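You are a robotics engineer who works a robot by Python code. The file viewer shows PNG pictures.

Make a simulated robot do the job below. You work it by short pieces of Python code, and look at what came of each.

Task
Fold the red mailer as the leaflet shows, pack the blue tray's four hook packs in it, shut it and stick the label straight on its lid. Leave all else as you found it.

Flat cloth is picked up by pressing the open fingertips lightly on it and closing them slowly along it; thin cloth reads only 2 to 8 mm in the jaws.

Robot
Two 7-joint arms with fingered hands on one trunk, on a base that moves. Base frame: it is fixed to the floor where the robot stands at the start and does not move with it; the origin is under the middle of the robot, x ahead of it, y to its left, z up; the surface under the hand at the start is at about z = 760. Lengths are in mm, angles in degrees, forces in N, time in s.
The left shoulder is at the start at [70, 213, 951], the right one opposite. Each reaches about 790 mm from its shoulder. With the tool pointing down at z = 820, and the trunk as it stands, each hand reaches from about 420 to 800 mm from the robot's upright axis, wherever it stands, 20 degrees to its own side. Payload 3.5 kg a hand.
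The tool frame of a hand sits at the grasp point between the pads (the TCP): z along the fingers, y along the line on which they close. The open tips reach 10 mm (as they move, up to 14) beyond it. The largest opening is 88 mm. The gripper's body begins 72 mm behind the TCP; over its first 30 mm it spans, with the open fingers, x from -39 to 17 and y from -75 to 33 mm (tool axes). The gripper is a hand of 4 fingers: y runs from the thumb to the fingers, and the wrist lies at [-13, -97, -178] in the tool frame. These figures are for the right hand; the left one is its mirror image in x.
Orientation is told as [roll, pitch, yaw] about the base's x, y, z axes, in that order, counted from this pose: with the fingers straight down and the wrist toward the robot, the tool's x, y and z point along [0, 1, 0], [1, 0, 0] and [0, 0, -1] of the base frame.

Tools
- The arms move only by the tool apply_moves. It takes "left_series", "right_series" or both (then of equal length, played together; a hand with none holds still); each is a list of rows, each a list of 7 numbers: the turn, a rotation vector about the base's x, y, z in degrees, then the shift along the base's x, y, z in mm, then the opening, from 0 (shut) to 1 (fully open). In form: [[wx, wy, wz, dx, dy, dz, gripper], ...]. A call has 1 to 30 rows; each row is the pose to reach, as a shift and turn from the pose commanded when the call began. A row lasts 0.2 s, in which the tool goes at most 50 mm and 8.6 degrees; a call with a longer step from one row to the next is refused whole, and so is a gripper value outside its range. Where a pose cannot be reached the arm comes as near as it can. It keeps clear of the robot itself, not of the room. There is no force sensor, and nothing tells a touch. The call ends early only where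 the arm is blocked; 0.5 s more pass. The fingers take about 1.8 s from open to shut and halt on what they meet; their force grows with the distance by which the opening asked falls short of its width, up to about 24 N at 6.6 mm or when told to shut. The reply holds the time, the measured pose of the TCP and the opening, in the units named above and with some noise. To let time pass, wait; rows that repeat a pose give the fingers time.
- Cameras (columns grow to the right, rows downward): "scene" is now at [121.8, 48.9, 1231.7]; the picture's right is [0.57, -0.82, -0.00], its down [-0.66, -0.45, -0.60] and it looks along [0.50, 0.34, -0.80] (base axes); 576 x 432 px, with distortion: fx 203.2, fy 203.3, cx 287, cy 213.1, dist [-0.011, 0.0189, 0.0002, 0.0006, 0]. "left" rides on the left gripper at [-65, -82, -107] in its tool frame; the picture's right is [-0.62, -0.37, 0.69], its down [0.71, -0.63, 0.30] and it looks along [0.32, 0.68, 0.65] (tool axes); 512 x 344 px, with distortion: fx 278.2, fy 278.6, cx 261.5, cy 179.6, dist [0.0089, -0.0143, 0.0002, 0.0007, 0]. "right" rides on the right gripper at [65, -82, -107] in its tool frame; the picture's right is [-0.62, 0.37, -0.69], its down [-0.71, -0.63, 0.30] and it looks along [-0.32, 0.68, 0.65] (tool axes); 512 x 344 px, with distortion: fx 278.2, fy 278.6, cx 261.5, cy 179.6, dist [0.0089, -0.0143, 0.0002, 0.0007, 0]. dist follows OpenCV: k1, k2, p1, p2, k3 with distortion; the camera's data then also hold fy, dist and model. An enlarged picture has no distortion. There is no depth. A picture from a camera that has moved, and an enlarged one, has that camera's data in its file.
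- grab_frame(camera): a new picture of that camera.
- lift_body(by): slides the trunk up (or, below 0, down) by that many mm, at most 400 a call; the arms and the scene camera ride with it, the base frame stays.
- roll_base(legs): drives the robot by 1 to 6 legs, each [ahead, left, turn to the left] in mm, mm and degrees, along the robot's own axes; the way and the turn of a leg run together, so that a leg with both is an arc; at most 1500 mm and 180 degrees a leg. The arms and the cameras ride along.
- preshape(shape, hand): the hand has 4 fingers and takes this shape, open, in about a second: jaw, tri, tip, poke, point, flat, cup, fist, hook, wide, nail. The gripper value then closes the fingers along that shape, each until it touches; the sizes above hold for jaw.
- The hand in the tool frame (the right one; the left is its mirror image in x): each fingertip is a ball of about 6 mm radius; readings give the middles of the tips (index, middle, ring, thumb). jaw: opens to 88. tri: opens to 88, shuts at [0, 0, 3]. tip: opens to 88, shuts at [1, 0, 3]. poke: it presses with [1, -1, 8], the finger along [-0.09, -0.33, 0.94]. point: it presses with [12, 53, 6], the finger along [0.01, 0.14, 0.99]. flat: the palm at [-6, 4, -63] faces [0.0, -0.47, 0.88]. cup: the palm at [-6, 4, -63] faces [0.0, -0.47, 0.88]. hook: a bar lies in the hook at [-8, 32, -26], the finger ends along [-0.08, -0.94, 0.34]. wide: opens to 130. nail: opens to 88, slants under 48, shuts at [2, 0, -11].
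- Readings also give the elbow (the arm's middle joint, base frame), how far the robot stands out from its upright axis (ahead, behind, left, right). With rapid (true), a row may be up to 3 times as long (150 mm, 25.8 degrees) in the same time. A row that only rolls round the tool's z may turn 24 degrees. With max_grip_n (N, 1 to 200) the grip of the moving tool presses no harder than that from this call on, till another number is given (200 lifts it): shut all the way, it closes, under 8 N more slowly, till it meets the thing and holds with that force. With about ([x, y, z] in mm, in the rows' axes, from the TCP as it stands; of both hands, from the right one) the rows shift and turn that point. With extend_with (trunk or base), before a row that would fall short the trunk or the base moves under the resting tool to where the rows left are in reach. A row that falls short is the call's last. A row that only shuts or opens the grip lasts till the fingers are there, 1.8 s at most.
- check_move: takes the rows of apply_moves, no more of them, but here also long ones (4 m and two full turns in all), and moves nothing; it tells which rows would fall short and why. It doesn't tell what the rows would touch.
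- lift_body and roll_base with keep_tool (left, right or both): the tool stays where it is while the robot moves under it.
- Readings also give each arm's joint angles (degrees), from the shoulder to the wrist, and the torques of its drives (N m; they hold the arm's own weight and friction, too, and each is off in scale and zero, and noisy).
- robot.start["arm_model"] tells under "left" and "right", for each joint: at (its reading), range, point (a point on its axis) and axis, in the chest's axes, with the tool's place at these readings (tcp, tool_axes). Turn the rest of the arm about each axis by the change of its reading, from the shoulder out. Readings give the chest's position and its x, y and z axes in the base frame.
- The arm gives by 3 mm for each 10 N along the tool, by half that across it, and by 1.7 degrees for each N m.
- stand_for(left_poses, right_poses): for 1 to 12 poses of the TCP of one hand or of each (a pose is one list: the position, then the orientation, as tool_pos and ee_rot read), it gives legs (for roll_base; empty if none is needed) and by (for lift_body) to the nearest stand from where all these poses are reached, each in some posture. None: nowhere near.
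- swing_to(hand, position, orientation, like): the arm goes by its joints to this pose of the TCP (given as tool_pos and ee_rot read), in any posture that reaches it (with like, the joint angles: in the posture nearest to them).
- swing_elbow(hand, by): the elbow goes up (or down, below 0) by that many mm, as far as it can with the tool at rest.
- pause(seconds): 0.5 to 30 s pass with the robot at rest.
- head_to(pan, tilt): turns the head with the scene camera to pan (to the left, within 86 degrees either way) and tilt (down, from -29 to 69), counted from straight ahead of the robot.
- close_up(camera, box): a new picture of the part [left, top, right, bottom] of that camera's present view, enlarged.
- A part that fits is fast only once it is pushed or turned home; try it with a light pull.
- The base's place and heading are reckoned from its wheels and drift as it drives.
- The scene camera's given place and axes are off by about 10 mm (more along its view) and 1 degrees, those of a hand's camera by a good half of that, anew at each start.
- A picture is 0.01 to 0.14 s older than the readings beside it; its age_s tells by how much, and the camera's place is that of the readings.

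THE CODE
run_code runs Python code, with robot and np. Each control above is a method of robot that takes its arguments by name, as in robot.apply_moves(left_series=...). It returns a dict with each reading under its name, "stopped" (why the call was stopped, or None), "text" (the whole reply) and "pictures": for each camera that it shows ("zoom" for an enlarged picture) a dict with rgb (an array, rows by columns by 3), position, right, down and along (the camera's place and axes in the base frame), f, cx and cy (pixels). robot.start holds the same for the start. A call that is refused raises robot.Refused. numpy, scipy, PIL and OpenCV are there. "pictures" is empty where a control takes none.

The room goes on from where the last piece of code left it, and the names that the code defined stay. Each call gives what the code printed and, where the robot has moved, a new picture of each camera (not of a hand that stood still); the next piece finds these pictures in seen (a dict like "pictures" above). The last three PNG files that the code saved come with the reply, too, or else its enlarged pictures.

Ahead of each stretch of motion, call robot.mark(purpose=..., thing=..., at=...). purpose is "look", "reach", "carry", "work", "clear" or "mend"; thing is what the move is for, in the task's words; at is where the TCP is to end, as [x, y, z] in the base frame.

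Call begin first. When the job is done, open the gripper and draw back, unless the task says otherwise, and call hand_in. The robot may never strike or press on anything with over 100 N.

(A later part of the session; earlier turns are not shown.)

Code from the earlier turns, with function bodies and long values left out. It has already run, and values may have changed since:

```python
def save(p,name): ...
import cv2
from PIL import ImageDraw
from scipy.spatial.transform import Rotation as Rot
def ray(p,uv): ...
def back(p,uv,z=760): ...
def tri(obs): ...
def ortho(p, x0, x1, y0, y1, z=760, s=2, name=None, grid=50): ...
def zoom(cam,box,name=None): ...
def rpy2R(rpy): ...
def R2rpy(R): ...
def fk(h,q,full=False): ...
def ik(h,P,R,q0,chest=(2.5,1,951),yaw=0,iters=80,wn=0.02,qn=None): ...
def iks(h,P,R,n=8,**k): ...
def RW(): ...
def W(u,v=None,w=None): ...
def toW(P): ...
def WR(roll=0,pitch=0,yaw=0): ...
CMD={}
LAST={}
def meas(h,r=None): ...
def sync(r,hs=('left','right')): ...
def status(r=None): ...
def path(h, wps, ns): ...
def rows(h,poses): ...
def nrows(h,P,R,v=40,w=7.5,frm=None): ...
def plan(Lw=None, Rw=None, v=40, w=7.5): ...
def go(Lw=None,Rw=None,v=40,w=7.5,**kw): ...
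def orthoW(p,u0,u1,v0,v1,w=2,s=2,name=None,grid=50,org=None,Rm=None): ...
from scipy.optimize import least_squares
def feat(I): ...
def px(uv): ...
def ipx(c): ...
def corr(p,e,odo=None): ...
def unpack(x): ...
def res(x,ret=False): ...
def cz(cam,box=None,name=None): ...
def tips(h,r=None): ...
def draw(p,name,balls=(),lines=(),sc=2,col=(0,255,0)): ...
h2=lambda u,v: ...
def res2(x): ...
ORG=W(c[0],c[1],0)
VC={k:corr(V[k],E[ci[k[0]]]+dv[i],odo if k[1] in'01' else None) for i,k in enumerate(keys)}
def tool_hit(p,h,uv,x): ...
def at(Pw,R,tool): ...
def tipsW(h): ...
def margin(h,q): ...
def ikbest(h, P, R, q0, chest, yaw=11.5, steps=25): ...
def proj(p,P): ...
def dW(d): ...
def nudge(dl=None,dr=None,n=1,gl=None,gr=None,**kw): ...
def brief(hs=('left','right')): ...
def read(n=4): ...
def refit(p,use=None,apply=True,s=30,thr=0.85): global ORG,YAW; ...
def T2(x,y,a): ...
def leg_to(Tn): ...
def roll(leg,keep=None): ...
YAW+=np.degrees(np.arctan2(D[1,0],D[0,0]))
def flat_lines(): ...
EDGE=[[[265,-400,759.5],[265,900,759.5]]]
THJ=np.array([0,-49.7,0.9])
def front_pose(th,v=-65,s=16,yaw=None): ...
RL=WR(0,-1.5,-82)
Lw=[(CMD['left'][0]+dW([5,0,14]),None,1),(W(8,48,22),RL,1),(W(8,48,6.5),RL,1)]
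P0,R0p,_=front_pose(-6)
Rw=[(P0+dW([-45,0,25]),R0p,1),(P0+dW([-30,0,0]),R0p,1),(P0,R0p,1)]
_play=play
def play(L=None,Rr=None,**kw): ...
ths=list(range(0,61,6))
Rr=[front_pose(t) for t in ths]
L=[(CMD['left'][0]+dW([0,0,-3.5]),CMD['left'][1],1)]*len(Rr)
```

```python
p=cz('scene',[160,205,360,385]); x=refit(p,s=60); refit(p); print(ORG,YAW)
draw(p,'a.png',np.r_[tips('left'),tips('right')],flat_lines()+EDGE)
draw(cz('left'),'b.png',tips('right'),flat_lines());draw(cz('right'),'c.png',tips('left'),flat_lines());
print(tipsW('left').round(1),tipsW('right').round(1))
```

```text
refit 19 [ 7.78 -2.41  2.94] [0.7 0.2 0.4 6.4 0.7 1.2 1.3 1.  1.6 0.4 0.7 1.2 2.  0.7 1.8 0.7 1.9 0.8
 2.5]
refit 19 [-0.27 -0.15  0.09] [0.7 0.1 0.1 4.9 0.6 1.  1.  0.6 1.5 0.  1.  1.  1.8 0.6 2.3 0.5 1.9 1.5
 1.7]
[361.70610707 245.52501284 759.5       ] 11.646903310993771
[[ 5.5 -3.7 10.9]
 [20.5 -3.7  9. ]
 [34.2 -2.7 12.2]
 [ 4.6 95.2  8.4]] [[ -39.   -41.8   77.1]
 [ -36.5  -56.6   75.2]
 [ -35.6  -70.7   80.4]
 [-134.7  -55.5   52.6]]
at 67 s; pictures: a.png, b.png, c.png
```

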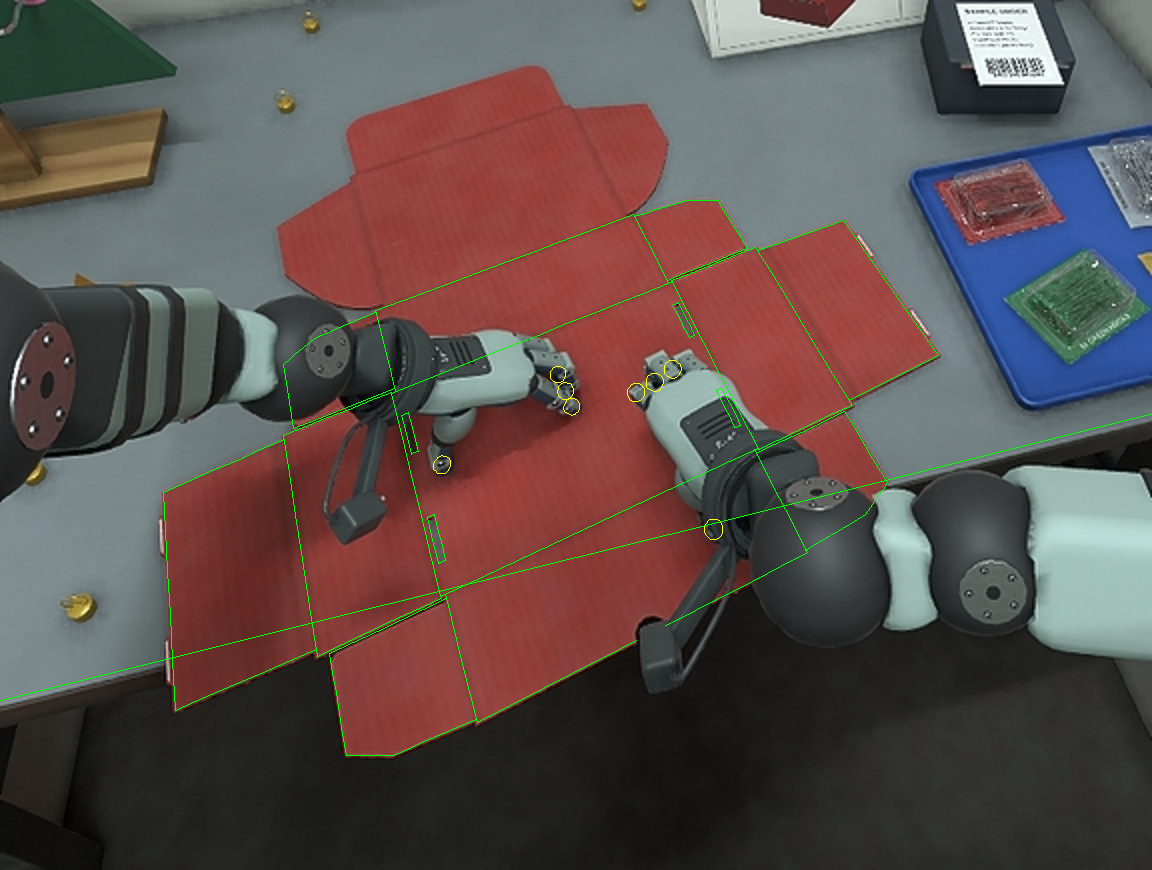

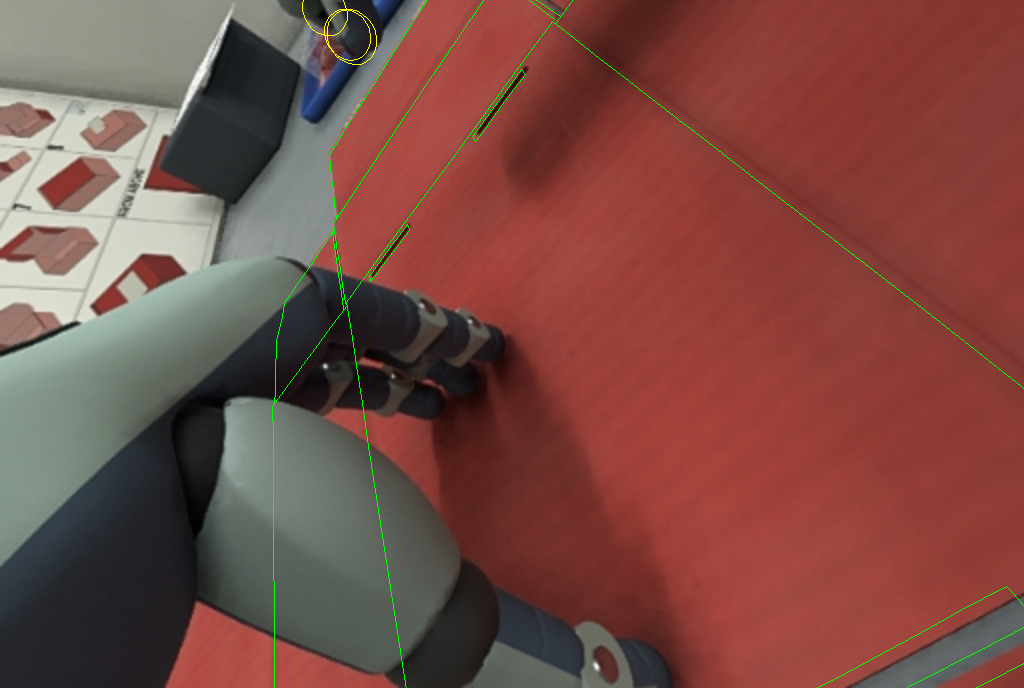

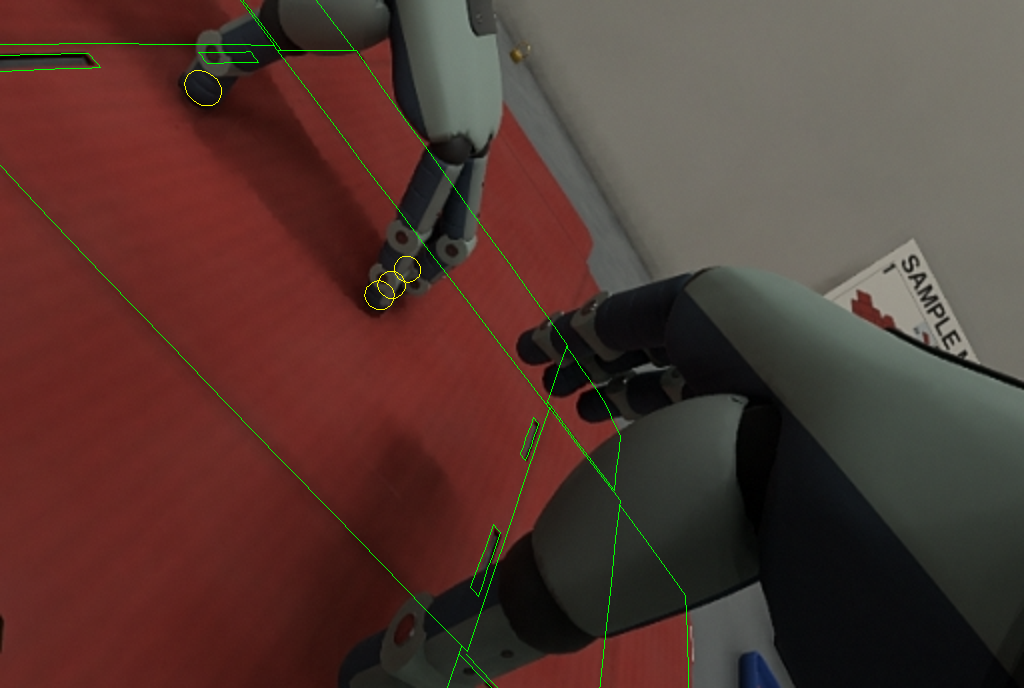

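```python
def front_pose(th,v=-55,rho=53,yaw=None,g=1):
    t=np.radians(th); T=np.array([-79-rho*np.cos(t),v,3+rho*np.sin(t)])+9.5*np.array([-np.sin(t),0,-np.cos(t)])
    ph=min(5,-82+max(th,0)*0.92); yw=0 if yaw is None else yaw
    R=RW()@Rot.from_euler('y',ph,degrees=True).as_matrix()@rpy2R([0,0,yw])
    return (W(T)-R@THJ,R,g)
P0,R0p,_=front_pose(-14)
Rw=[(at([-172,-55,35],WR(0,-40,5),THJ),WR(0,-40,5),1),(P0+dW([-42,0,3]),R0p,1),(P0,R0p,1)]
go(None,Rw+[front_pose(t) for t in range(0,111,10)],check=True);
print(toW([265,170,760]))
```

```text
every row is in reach
right fingertips at the last pose, as now bent (base frame): [[399.0, 203.0, 806.0], [403.0, 188.0, 804.0], [407.0, 175.0, 808.0], [304.0, 177.0, 816.0]]
[-109.96192962  -54.44697186    0.5       ]
at 69 s; pictures: scene
```

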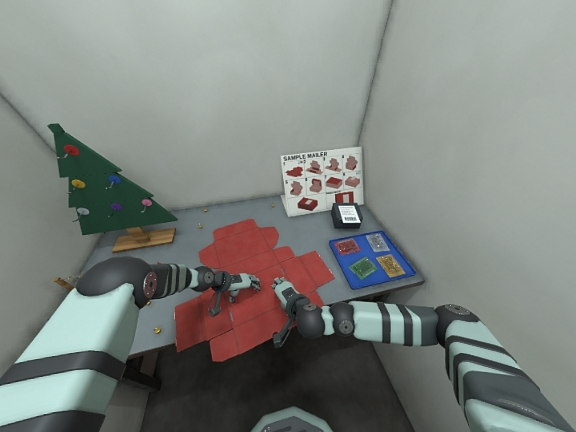

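```python
robot.mark(purpose='mend',thing='front wall of the mailer',at=list(P0))
Lw=[(CMD['left'][0]+dW([0,0,-2]),None,1),(None,None,None),(None,None,None)]
go(Lw,Rw,v=[35,30,12],quiet=True); brief()
robot.mark(purpose='work',thing='front wall of the mailer',at=list(front_pose(110)[0]))
play(None,[front_pose(t) for t in range(-9,26,4)],quiet=True); brief()
draw(cz('right'),'a.png',tips('right'),flat_lines());draw(cz('scene',[160,205,360,385]),'b.png',tips('right'),flat_lines());
```

```text
l cmd [ 3.2 50.5  1. ] err [ 3.4 -3.9  9.8] tool idx [-5.6, 49.3, 1.3] mid [10.1, 49.7, 2.9] th [0.2, -47.1, -0.3] | W idx [ 4.4 -3.  10.8] th [ 3.5 93.6  9.9] tq [10.33, -0.24, -0.23, -1.18, 0.37, -0.3, 0.1]
r cmd [-122.1  -55.    30.3] err [-1.8 -1.   0.1] tool idx [5.9, 49.3, 1.5] mid [-9.0, 50.1, 4.2] th [0.0, -50.2, 0.6] | W idx [-115.4  -50.1   79. ] th [-130.4  -56.   -19.4] tq [4.34, -0.52, 0.91, 3.7, -0.89, -0.35, 0.0]
l cmd [ 3.2 50.5  1. ] err [ 3.9 -3.9 10.1] tool idx [-5.6, 49.3, 1.3] mid [8.8, 49.6, 2.8] th [-1.6, -47.9, 0.3] | W idx [ 5.1 -3.  11.2] th [ 1.9 94.2  9.4] tq [9.51, -0.22, 0.22, -0.79, 0.05, -0.48, 0.04]
r cmd [-108.1  -55.    58.8] err [-1.4 -1.4  0.4] tool idx [5.9, 49.3, 1.5] mid [-9.0, 50.1, 4.2] th [0.1, -51.0, 0.7] | W idx [-84.2 -50.5 101.6] th [-133.6  -56.3   14.3] tq [5.65, 0.42, 2.55, 5.81, -0.5, -1.24, 0.08]
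at 78 s; pictures: scene, right, a.png, b.png
```

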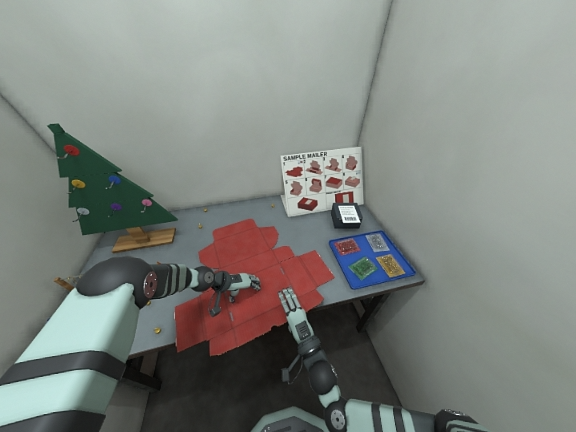

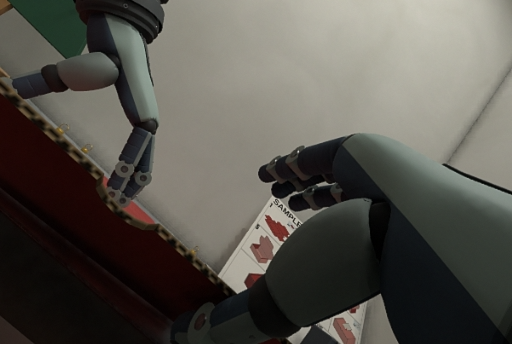

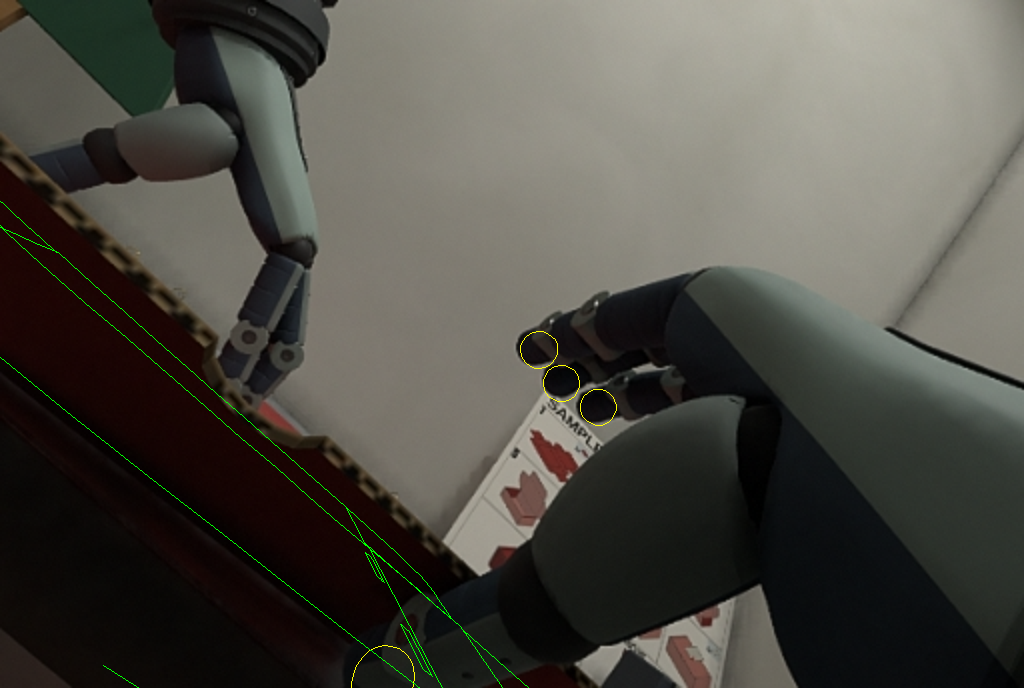

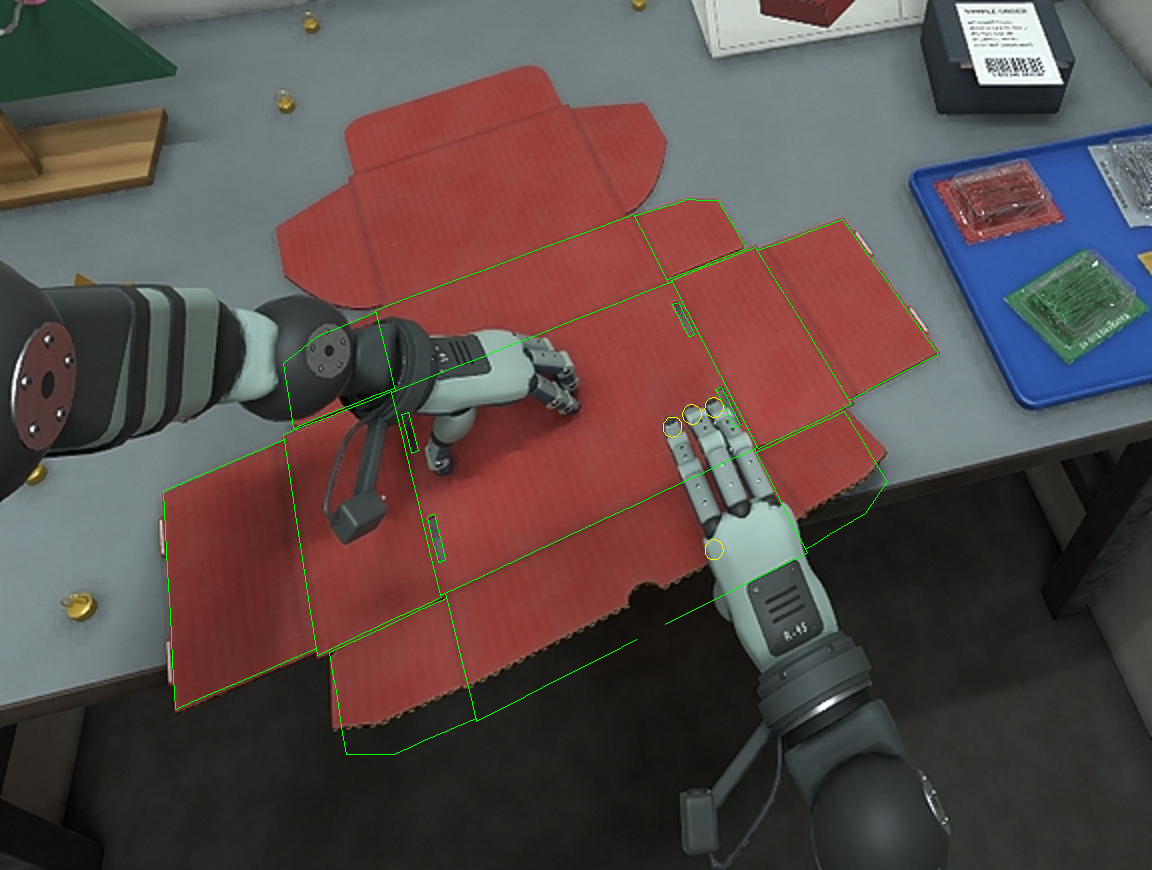

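```python
play(None,[front_pose(t) for t in list(range(29,113,6))+[112,112]],quiet=True); brief()
pA=cz('scene',[160,205,360,385]); draw(pA,'a.png',tips('right'),flat_lines())
pA2=cz('left')
play(None,[front_pose(t) for t in range(105,62,-7)],quiet=True); brief()
pB=cz('scene',[160,205,360,385]); draw(pB,'b.png',tips('right'),flat_lines());
```

```text
l cmd [ 3.2 50.5  1. ] err [ 3.9 -3.7 10.3] tool idx [-5.6, 49.3, 1.3] mid [8.9, 49.1, 4.3] th [-1.2, -46.9, -0.1] | W idx [ 5.2 -2.8 11.5] th [ 2.4 93.5  9.9] tq [8.84, -0.15, -0.08, -0.86, 0.32, -0.47, 0.02]
r cmd [-18.4 -55.   52.3] err [-0.6 -0.4 -1. ] tool idx [5.9, 49.3, 1.5] mid [-9.0, 50.1, 4.2] th [1.0, -49.2, 0.6] | W idx [ 30.  -49.5  45.6] th [-68.1 -54.5  54.9] tq [12.8, 0.48, 4.25, 3.34, -0.99, -0.02, 0.02]
l cmd [ 3.2 50.5  1. ] err [ 4.6 -3.2  9.3] tool idx [-5.6, 49.3, 1.3] mid [8.8, 50.6, 2.6] th [-1.2, -46.9, -0.1] | W idx [ 6.  -2.3 10.3] th [ 3.  93.9  9.2] tq [8.93, -0.13, -0.06, -0.47, 0.19, -0.29, -0.03]
r cmd [-66.5 -55.   67. ] err [1.4 1.4 2. ] tool idx [5.9, 49.3, 1.5] mid [-9.0, 50.1, 4.2] th [0.4, -49.6, 1.0] | W idx [-19.4 -47.8  87.8] th [-109.9  -53.1   47.8] tq [9.76, 1.91, 5.35, 2.28, -0.74, -0.39, 0.07]
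at 89 s; pictures: scene, right, a.png, b.png
```

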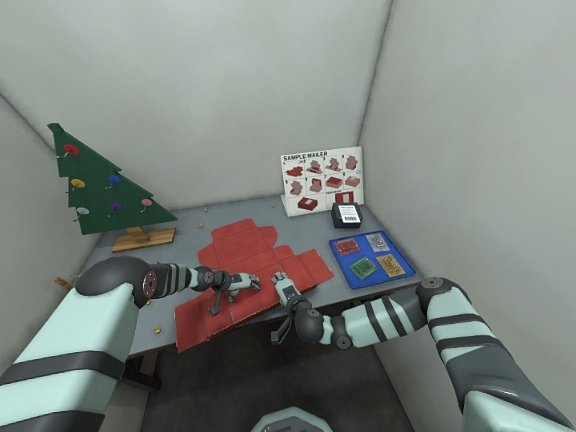

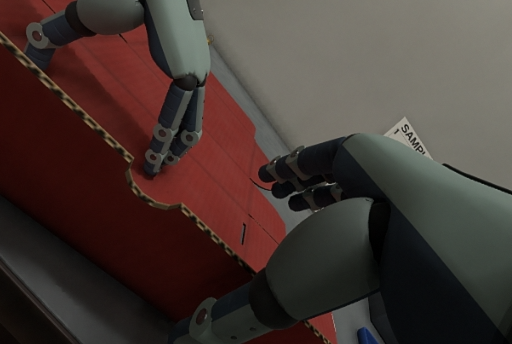

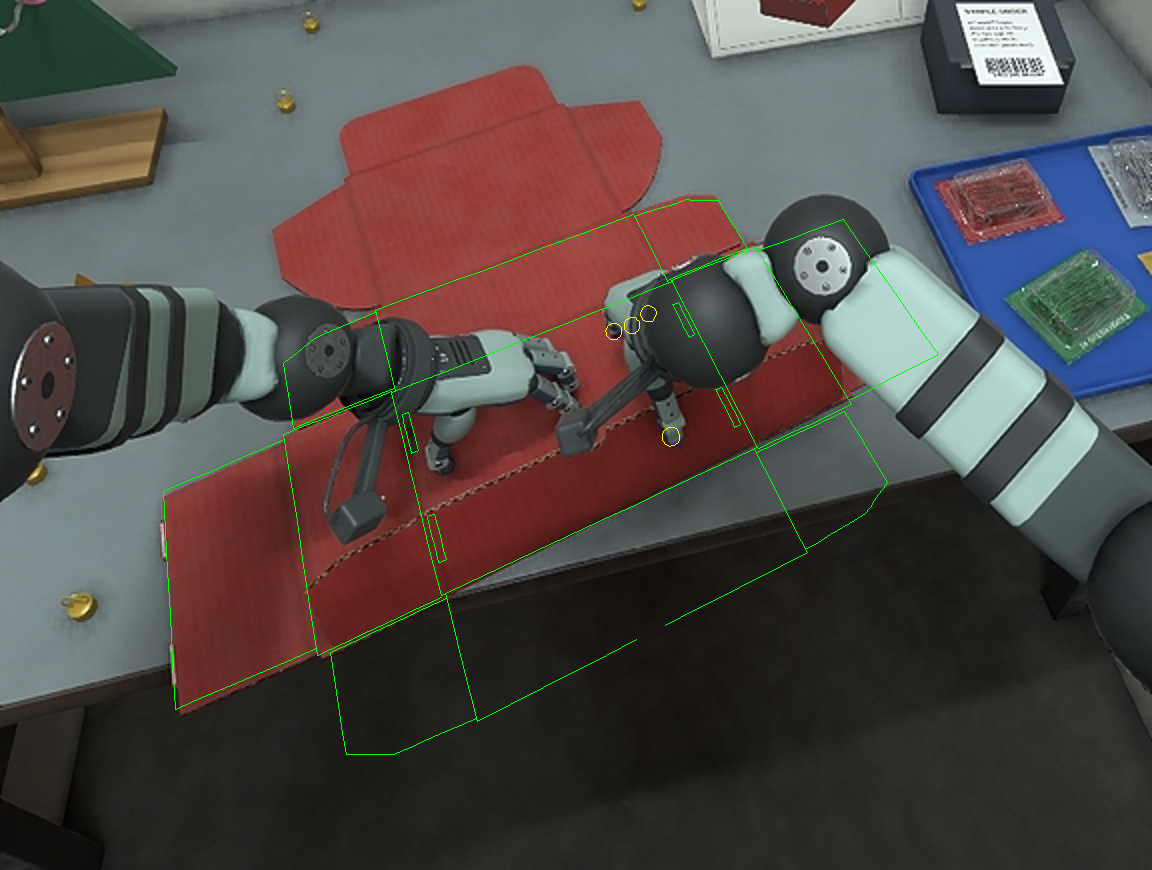

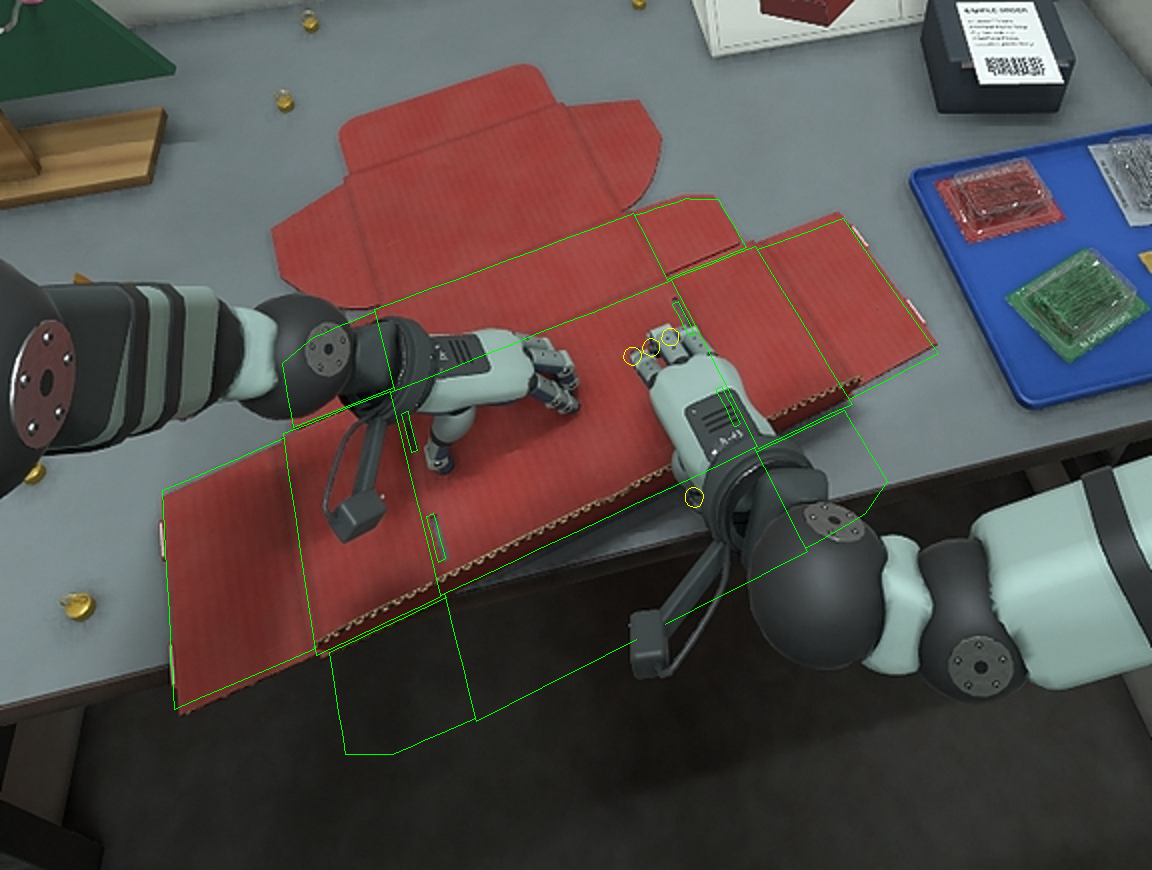

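```python
HZ=1.5
def mir(l): return [(u,-v) for u,v in l]
earF=[(-82,114.5),(-82,186),(-85,189.5),(-141,189.5),(-153,164),(-156,114.5)]
earB=[(82,114.5),(82,186),(85,189.5),(140,189.5),(153,164),(156,114.5)]
flap=[(161,107.5),(166,125),(175,140),(195,158),(227,177.5),(282,177.5),(305,107.5)]
PAN={'floor':(None,None,None,[(-79,-117.5),(-79,117.5),(79,117.5),(79,-117.5),(-79,-117.5)]),
 'F':('floor',(-79,0),(0,1),[(-79,114.5),(-158,114.5),(-158,11),(-150,7),(-147,0),(-150,-7),(-158,-11),(-158,-114.5),(-79,-114.5)]),
 'B':('floor',(79,0),(0,-1),[(79,114.5),(158,114.5),(158,-114.5),(79,-114.5)]),
 'FL':('F',(0,114.5),(1,0),earF),'FR':('F',(0,-114.5),(-1,0),mir(earF)),
 'BL':('B',(0,114.5),(1,0),earB),'BR':('B',(0,-114.5),(-1,0),mir(earB)),
 'lid':('B',(158,0),(0,-1),[(158,107.5),(312,107.5),(312,-107.5),(158,-107.5)]),
 'LL':('lid',(0,107.5),(1,0),flap),'LR':('lid',(0,-107.5),(-1,0),mir(flap)),
 'T':('lid',(312,0),(0,-1),[(312,103),(367,103),(380,97),(385,85),(385,-85),(380,-97),(367,-103),(312,-103)])}
for s,n in((1,'L'),(-1,'R')):
    PAN['S'+n]=('floor',(0,117.5*s),(s,0),[(-80,117.5*s),(-80,197*s),(80,197*s),(80,117.5*s)])
    PAN['P'+n]=('S'+n,(0,197*s),(s,0),[(-76,197*s),(-76,204*s),(76,204*s),(76,197*s)])
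    PAN['I'+n]=('P'+n,(0,204*s),(s,0),[(-76,204*s),(-73,280.5*s),(-55,280.5*s),(-55,284*s),(-28,284*s),(-28,280.5*s),(28,280.5*s),(28,284*s),(55,284*s),(55,280.5*s),(73,280.5*s),(76,204*s)])
ANG={k:0. for k in PAN if k!='floor'}; ANG.update(du=0.,dv=0.,dz=0.,rx=0.,ry=0.,rz=0.)
def pT(k,A):
    if k=='floor':
        return Rot.from_euler('xyz',[A['rx'],A['ry'],A['rz']],degrees=True).as_matrix(),np.array([A['du'],A['dv'],A['dz']])
    par,o,ax,_=PAN[k]; R,t=pT(par,A); o=np.array([o[0],o[1],HZ]); Ri=Rot.from_rotvec(np.array([ax[0],ax[1],0.])*np.radians(A[k])).as_matrix()
    return R@Ri,R@(o-Ri@o)+t
def pt(k,u,v,w=HZ,A=None,**ov):
    A={**(A or ANG),**ov}; R,t=pT(k,A); return R@np.array([u,v,w],float)+t
def model(A=None,w=HZ,**ov):
    A={**(A or ANG),**ov}; L=[]
    for k in PAN:
        R,t=pT(k,A); L.append([W(R@np.array([u,v,w])+t) for u,v in PAN[k][3]])
    R,t=pT('floor',A)
    for a in(1,-1):
        for b in(1,-1): L.append([W(R@np.array([a*u,b*v,3])+t) for u,v in[(25,109),(58,109),(58,114),(25,114),(25,109)]])
    return L
def fit(obs,free,apply=True):
    # obs: (picture,(u,v in the doubled picture),panel,(u,v[,w]))
    def f(x):
        A={**ANG,**dict(zip(free,x))}
        return np.concatenate([(proj(p,W(pt(k,*c,A=A)))[0]-h2(*uv))*np.linalg.norm(W(pt(k,*c,A=A))-p['position'])/p['f'] for p,uv,k,c in obs]+[0.002*(np.array(x)-[ANG[k] for k in free])])
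    s=least_squares(f,[ANG[k] for k in free]); print({k:round(float(x),1) for k,x in zip(free,s.x)},'res mm',s.fun[:2*len(obs)].round(1))
    if apply: ANG.update(zip(free,map(float,s.x)))
    return s.x
def absorb():
    global ORG,YAW
    ORG=W(ANG['du'],ANG['dv'],0); YAW+=ANG['rz']; ANG.update(du=0.,dv=0.,rz=0.)
refit(pB,use=[8,9,10,11,13,15,16,17,18,19,2])
ANG['F']=100; fit([(pA,(590,438),'F',(-147,0)),(pA,(308,587),'FL',(-141,189.5))],['F'])
ANG['F']=75; fit([(pB,(322,641),'FL',(-141,189.5)),(pB,(858,380),'FR',(-141,-189.5))],['F'])
pr=cz('right'); fit([(pr,(266,322),'F',(-158,11)),(pr,(358,412),'F',(-158,-11))],['F'])
draw(pB,'a.png',tips('right'),model());draw(pr,'b.png',tips('right'),model());
```

```text
refit 9 [ 3.02 -1.38  1.22] [0.5 0.8 0.6 0.6 0.1 0.4 1.2 1.5 0.6]
{'F': 109.1} res mm [ 0.8  3.1 -3.  -2.6]
{'F': 74.0} res mm [-6.4  2.2  2.3 -2.2]
{'F': 74.3} res mm [-0.2  0.2  0.4 -0.1]
at 91 s; pictures: a.png, b.png
```

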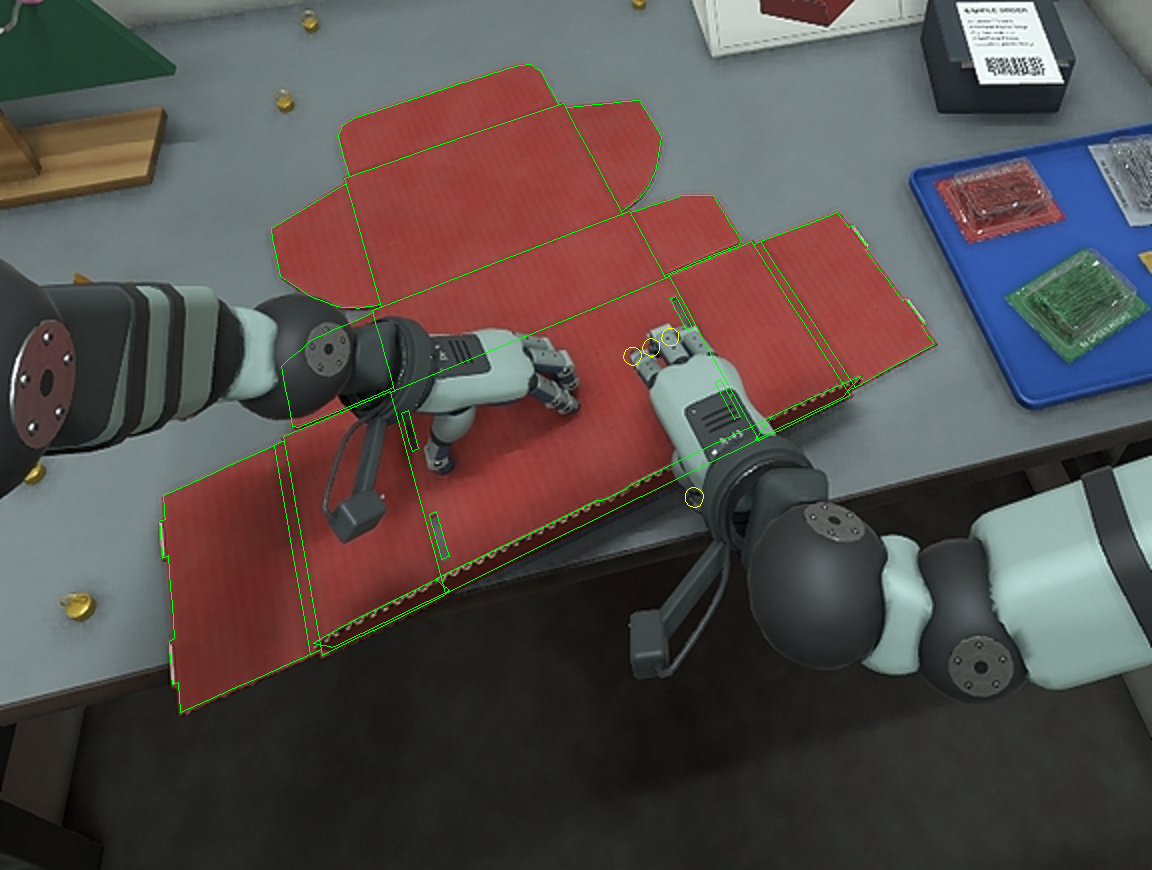

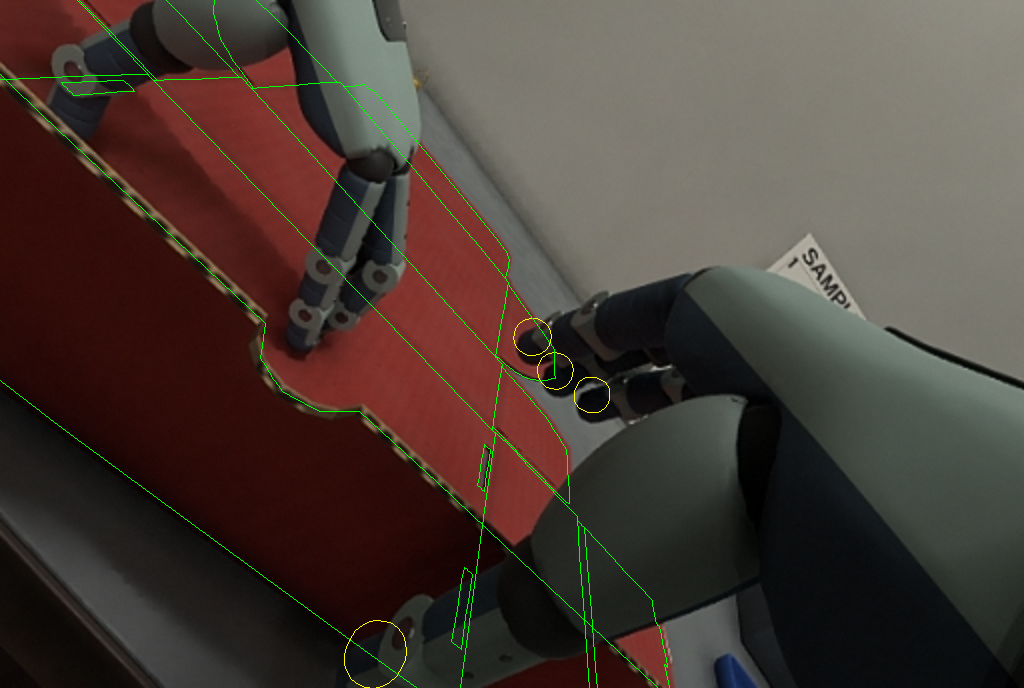

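```python
robot.mark(purpose='work',thing='front wall of the mailer',at=list(front_pose(128,rho=60)[0]))
play(None,[front_pose(t,rho=60) for t in list(range(70,127,8))+[128,128]],quiet=True); brief(['right'])
pA=cz('right'); pA3=cz('scene',[160,205,360,385])
play(None,[front_pose(t,rho=60) for t in range(120,79,-8)],quiet=True); brief(['right'])
pB=cz('right'); refit(cz('scene',[160,205,360,385]),use=[8,9,10,11,13,15,16,17,18,19,2])
draw(pA,'a.png',[],model(F=125));draw(pB,'b.png',[],model(F=89));
```

```text
r cmd [  0.  -55.   52.7] err [-1.8  0.   1.6] tool idx [5.9, 49.3, 1.5] mid [-9.0, 50.1, 4.2] th [-0.4, -48.4, 1.6] | W idx [ 47.3 -49.1  48.4] th [-50.1 -55.3  57. ] tq [14.01, -0.06, 6.11, 2.62, -1.46, 0.22, 0.07]
r cmd [-49.7 -55.   68.6] err [-0.8 -1.9  0.6] tool idx [5.9, 49.3, 1.5] mid [-9.0, 50.1, 4.2] th [1.4, -51.3, 1.9] | W idx [ -1.6 -51.2  75. ] th [-101.   -55.4   59.7] tq [10.99, 1.15, 5.17, 2.24, -0.83, 0.02, 0.01]
refit 9 [ 1.57 -0.57  0.63] [3.8 0.2 0.5 0.6 0.5 0.2 0.8 0.8 1.9]
at 99 s; pictures: scene, right, a.png, b.png
```

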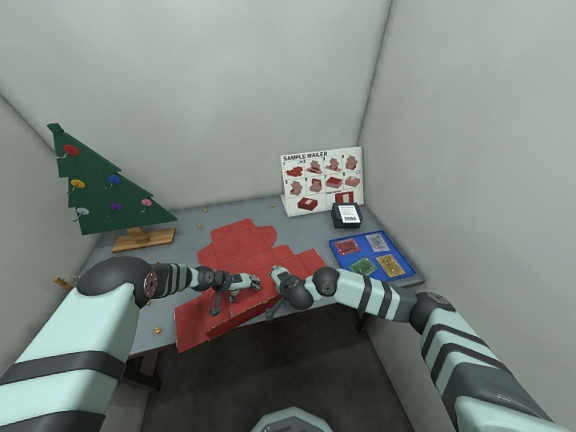

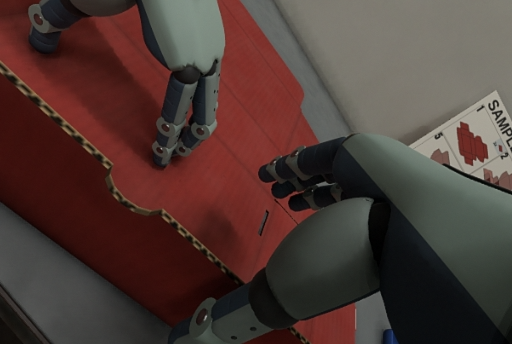

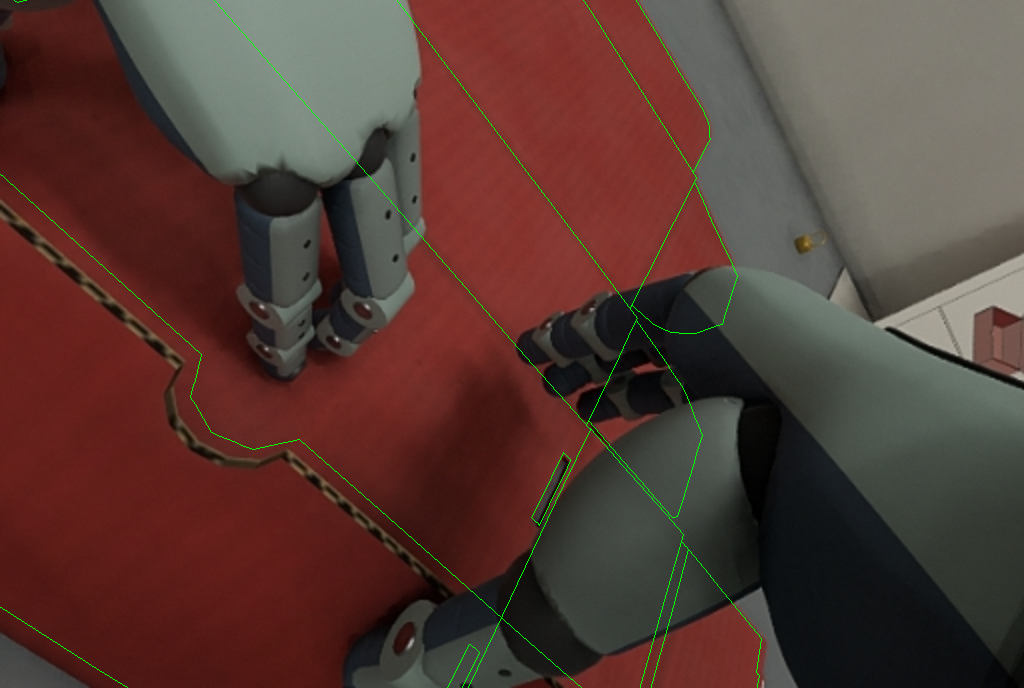

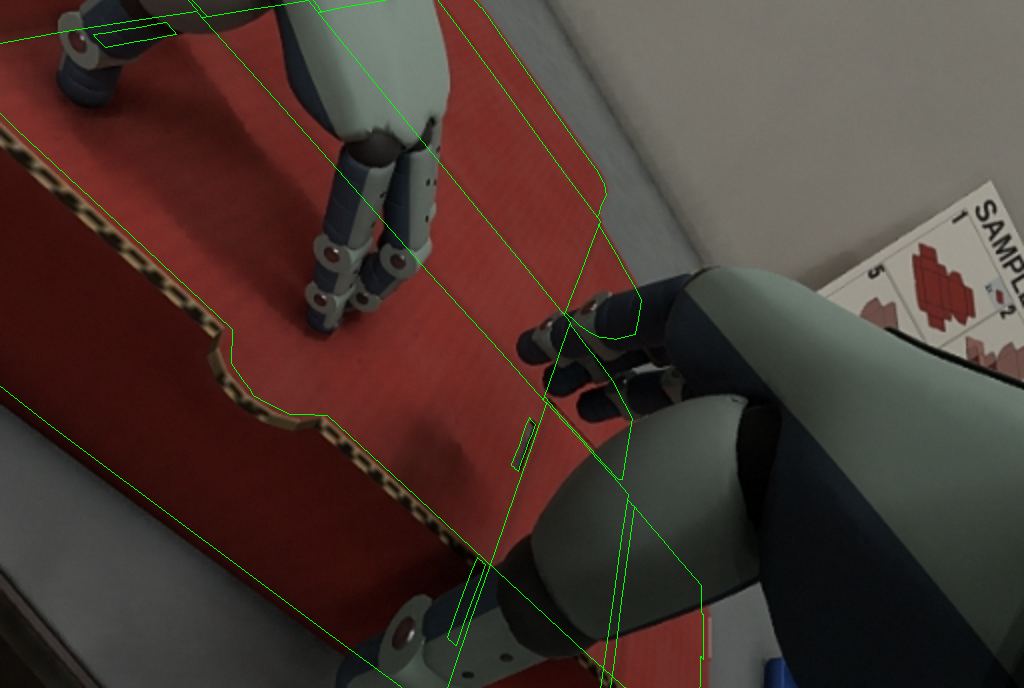

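```python
fit([(pA,(182,364),'F',(-158,11)),(pA,(286,455),'F',(-158,-11))],['F'])
fit([(pB,(221,334),'F',(-158,11)),(pB,(320,424),'F',(-158,-11))],['F'])
print(ORG,YAW,LAST['r']['robot x, y, heading'])
# nominal camera-to-tool transform, to get a noise-free TCP from the picture's pose
def camM(p):
    M=np.stack([p['right'],p['down'],p['along']],1).astype(float); U,_,Vt=np.linalg.svd(M); return U@Vt
for h in('left','right'):
    p=robot.start['pictures'][h]; P,R=meas(h,robot.start); print(h,(p['position']-P)@R,(R.T@camM(p)).T.round(4).tolist())
    p=robot.grab_frame(camera=h)['pictures'][h]; P,R=meas(h); print(h,(p['position']-P)@R,(R.T@camM(p)).T.round(4).tolist())
def evalposes(poses,bases):
    for bx,by,bh,cz_ in bases:
        out=[]
        for h,P,R in poses:
            best=None
            for q0 in ([90,20,40*(1 if h=='right' else -1),100,0,30,0],LAST['r'][h+'_joint angles']):
                q,e,el=ikbest(h,P,R,q0,(bx,by,cz_),yaw=bh,steps=12); m=margin(h,q); sc=m.min() if e<1 else -e
                if best is None or sc>best[0]: best=(sc,int(m.argmin())+1)
            out.append('%s%4d(j%d)'%(h[0],*best))
        print((bx,by,bh,cz_),' '.join(out))
IDXL=np.array([-5.6,49.3,1.3])
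RLb=WR(-65,0,0)
poses=[('right',W(-82,60,62),WR(0,0,0)),('right',W(-82,60,125),WR(0,0,0)),('right',W(-20,-60,10),WR(0,-20,90)),('left',at([240,150,35],WR(-65,-15,0),IDXL),WR(-65,-15,0)),('left',at([85,135,115],RLb,IDXL),RLb),('left',at([24,135,95],RLb,IDXL),RLb)]
evalposes(poses,[(-174,256,-1,1172),(-120,256,-1,1172),(-70,256,-1,1172),(-120,140,13,1172),(-70,150,13,1172),(-120,256,-1,1100),(-120,140,13,1100),(-100,200,5,1130)])
```

```text
{'F': 121.1} res mm [0.5 0.7 0.5 0.3]
{'F': 87.3} res mm [ 0.5  0.6 -0.  -0. ]
[366.59572332 244.56753778 759.5       ] 13.49886979517622 [-174.7, 256.4, -1.1]
left [ -64.98839677  -79.9        -107.88673823] [[-0.619, -0.3685, 0.6936], [0.7147, -0.6304, 0.303], [0.3256, 0.6833, 0.6535]]
left [ -64.7313584  -83.9945088 -107.7342273] [[-0.6194, -0.3705, 0.6922], [0.7178, -0.6244, 0.3081], [0.318, 0.6877, 0.6527]]
right [  64.61330038  -81.9737007  -107.02744418] [[-0.6217, 0.367, -0.692], [-0.7133, -0.6302, 0.3066], [-0.3236, 0.6842, 0.6536]]
right [  65.84082987  -80.60747427 -105.2572098 ] [[-0.6211, 0.3698, -0.691], [-0.7138, -0.631, 0.304], [-0.3236, 0.682, 0.6559]]
(-174, 256, -1, 1172) r  22(j2) r  24(j2) r  27(j4) l -12(j4) l  41(j5) l  36(j4)
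(-120, 256, -1, 1172) r  16(j2) r  16(j2) r  39(j7) l  31(j4) l  34(j4) l  26(j4)
(-70, 256, -1, 1172) r  19(j6) r   8(j2) r  41(j2) l  29(j5) l  24(j4) l  18(j4)
(-120, 140, 13, 1172) r  17(j6) r   8(j6) r  44(j7) l -33(j4) l  42(j5) l  39(j5)
(-70, 150, 13, 1172) r  11(j6) r   2(j6) r  45(j2) l  10(j4) l  40(j5) l  33(j4)
(-120, 256, -1, 1100) r  17(j2) r  19(j4) r  42(j2) l  35(j5) l  23(j4) l  13(j4)
(-120, 140, 13, 1100) r   8(j2) r  11(j2) r  47(j7) l  -1(j4) l  42(j4) l  31(j4)
(-100, 200, 5, 1130) r  11(j6) r  10(j2) r  43(j2) l  37(j5) l  30(j4) l  21(j4)
at 102 s; pictures: none, as the robot has not moved
```

```python
CAMT={'left':(np.array([-65,-82,-107.]),np.array([[-0.620,-0.370,0.692],[0.714,-0.630,0.305],[0.323,0.683,0.655]]).T),
      'right':(np.array([65,-82,-107.]),np.array([[-0.620,0.370,-0.692],[-0.714,-0.630,0.305],[-0.323,0.683,0.655]]).T)}
def exact(h):
    p=robot.grab_frame(camera=h)['pictures'][h]; o,M=CAMT[h]; U,_,Vt=np.linalg.svd(camM(p)@M.T); R=U@Vt
    return p['position']-R@o,R
def settle():
    r=dict(LAST['r'])
    for h in('left','right'):
        P,R=exact(h); r[h+'_tool_pos']=P.tolist(); r[h+'_ee_rot']=R2rpy(R).tolist()
    LAST['r']=r
def jaw_tips(g):
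    o=np.array([[5,49,2],[-9,50,3],[-23,50,0],[0,-50,1.]]); c=np.array([[5,6,3],[-9,6,3],[-23,6,0],[0,-7,3.]])
    t=c+(o-c)*g; t[:,2]+=3*4*g*(1-g)*0.5; return t
def hand_spheres(h,g=1,tp=None):
    S=[]
    def cap(a,b,r0,r1,n,tag):
        for s in np.linspace(0,1,n): S.append((*(np.array(a,float)*(1-s)+np.array(b,float)*s),r0*(1-s)+r1*s,tag))
    tp=jaw_tips(g) if tp is None else np.array(tp,float)*([-1,1,1] if h=='left' else 1)
    for i,x in enumerate((8,-10,-28)):
        m=np.array([x,24,-60.]); t=tp[i]; L=np.linalg.norm(t-m); b=np.sqrt(max(35**2-(L/2)**2,0)); d=(t-m)/L; n=np.array([0,d[2],-d[1]])
        k=(m+t)/2+n*b; cap(m,k,9,8,4,1); cap(k,t,8,6,6,0)
    m=np.array([0,-45,-58.]); t=tp[3]; L=np.linalg.norm(t-m); b=np.sqrt(max(32**2-(L/2)**2,0))*0.7; d=(t-m)/L; k=(m+t)/2+np.array([0,-d[2],d[1]])*b
    cap(m,k,10,8,4,1);cap(k,t,8,6,6,0); cap((0,-30,-88),(0,-43,-64),16,15,3,2)
    for x in(5,-10,-25): cap((x,18,-68),(x*0.8-3,-45,-112),13,16,6,2)
    ax=np.array([0,0.605,0.796]); w=np.array([-13,-97,-178.]); e1=np.array([1,0,0.]); e2=np.cross(ax,e1)
    for a in np.linspace(0,2*np.pi,12,endpoint=False): S.append((*(w+62*ax+28*(np.cos(a)*e1+np.sin(a)*e2)),12,3))
    S.append((*w,42,3)); cap(w+30*ax,w+31*ax,30,30,1,3)
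    cap((69,-90,-115),(69,-90,-116),21,21,1,4); cap((60,-92,-122),(15,-80,-140),9,9,5,4)
    S=np.array(S)
    if h=='left': S[:,0]*=-1
    return S
def hand_world(h,P,R,g=1,tp=None):
    S=hand_spheres(h,g,tp); S[:,:3]=P+S[:,:3]@R.T; return S
def poly_dist(S,poly):
    a=np.array(poly); n=np.zeros(3)
    for i in range(len(a)): n+=np.cross(a[i]-a[0],a[(i+1)%len(a)]-a[0])
    n/=np.linalg.norm(n); e1=(a[1]-a[0]);e1/=np.linalg.norm(e1); e2=np.cross(n,e1)
    c=np.c_[(a-a[0])@e1,(a-a[0])@e2].astype(np.float32); q=S[:,:3]-a[0]
    din=np.array([max(0,-cv2.pointPolygonTest(c,(float(x@e1),float(x@e2)),True)) for x in q])
    return np.hypot(din,q@n)-S[:,3]-1.5
TAG=['tip','finger','palm','wrist','cam']
def clear(h,P,R,g=1,A=None,tp=None,lim=10,other=None,**ov):
    S=hand_world(h,P,R,g,tp); M=model(A,**ov); out={}
    for k,poly in zip(PAN,M):
        d=poly_dist(S,poly)
        for t in range(5):
            m=d[S[:,4]==t].min()
            if m<lim: out[k+':'+TAG[t]]=round(float(m))
    on=S[:,0]>265; d=np.where(on,S[:,2]-759.5,np.hypot(S[:,0]-265,np.maximum(0,S[:,2]-759.5)))-S[:,3]
    for t in range(5):
        m=d[S[:,4]==t].min()
        if m<lim: out['table:'+TAG[t]]=round(float(m))
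    if other is not None:
        m=(np.linalg.norm(S[:,None,:3]-other[None,:,:3],axis=2)-S[:,None,3]-other[None,:,3]).min()
        if m<lim+10: out['other']=round(float(m))
    return out
def drawS(p,name,S,lines=()):
    I=draw(p,None,(),lines); D=ImageDraw.Draw(I)
    for s in S:
        c=(proj(p,s[:3])[0]+.5)*2-.5; r=2*p['f']*s[3]/((s[:3]-p['position'])@p['along'])
        if c[0]>-5000 and r>0: D.ellipse([c[0]-r,c[1]-r,c[0]+r,c[1]+r],outline=(255,255,0))
    I.save(name)
settle(); brief()
p=cz('scene',[160,225,360,375]); drawS(p,'a.png',np.r_[hand_world('left',*meas('left')),hand_world('right',*meas('right'))])
drawS(cz('right'),'b.png',hand_world('left',*meas('left')))
# star ornament
draw(VC['l1'],'c.png');
```

```text
l cmd [ 0.3 52.4  1. ] err [ 4.3 -5.5 10.7] tool idx [-5.6, 49.3, 1.3] mid [9.5, 47.6, 3.3] th [-1.4, -48.2, 0.6] | W idx [ 0.9 -2.6 11.8] th [ 1.3 95.   9.7] tq [9.94, 0.03, -1.04, 0.17, 0.8, -0.59, -0.07]
r cmd [-51.9 -53.9  68.6] err [ 0.5 -1.3 -1.2] tool idx [5.9, 49.3, 1.5] mid [-9.0, 50.1, 4.2] th [1.4, -51.3, 1.9] | W idx [ -2.3 -50.   73.2] th [-101.8  -53.    58. ] tq [10.99, 1.15, 5.17, 2.24, -0.83, 0.02, 0.01]
at 106 s; pictures: a.png, b.png, c.png
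```

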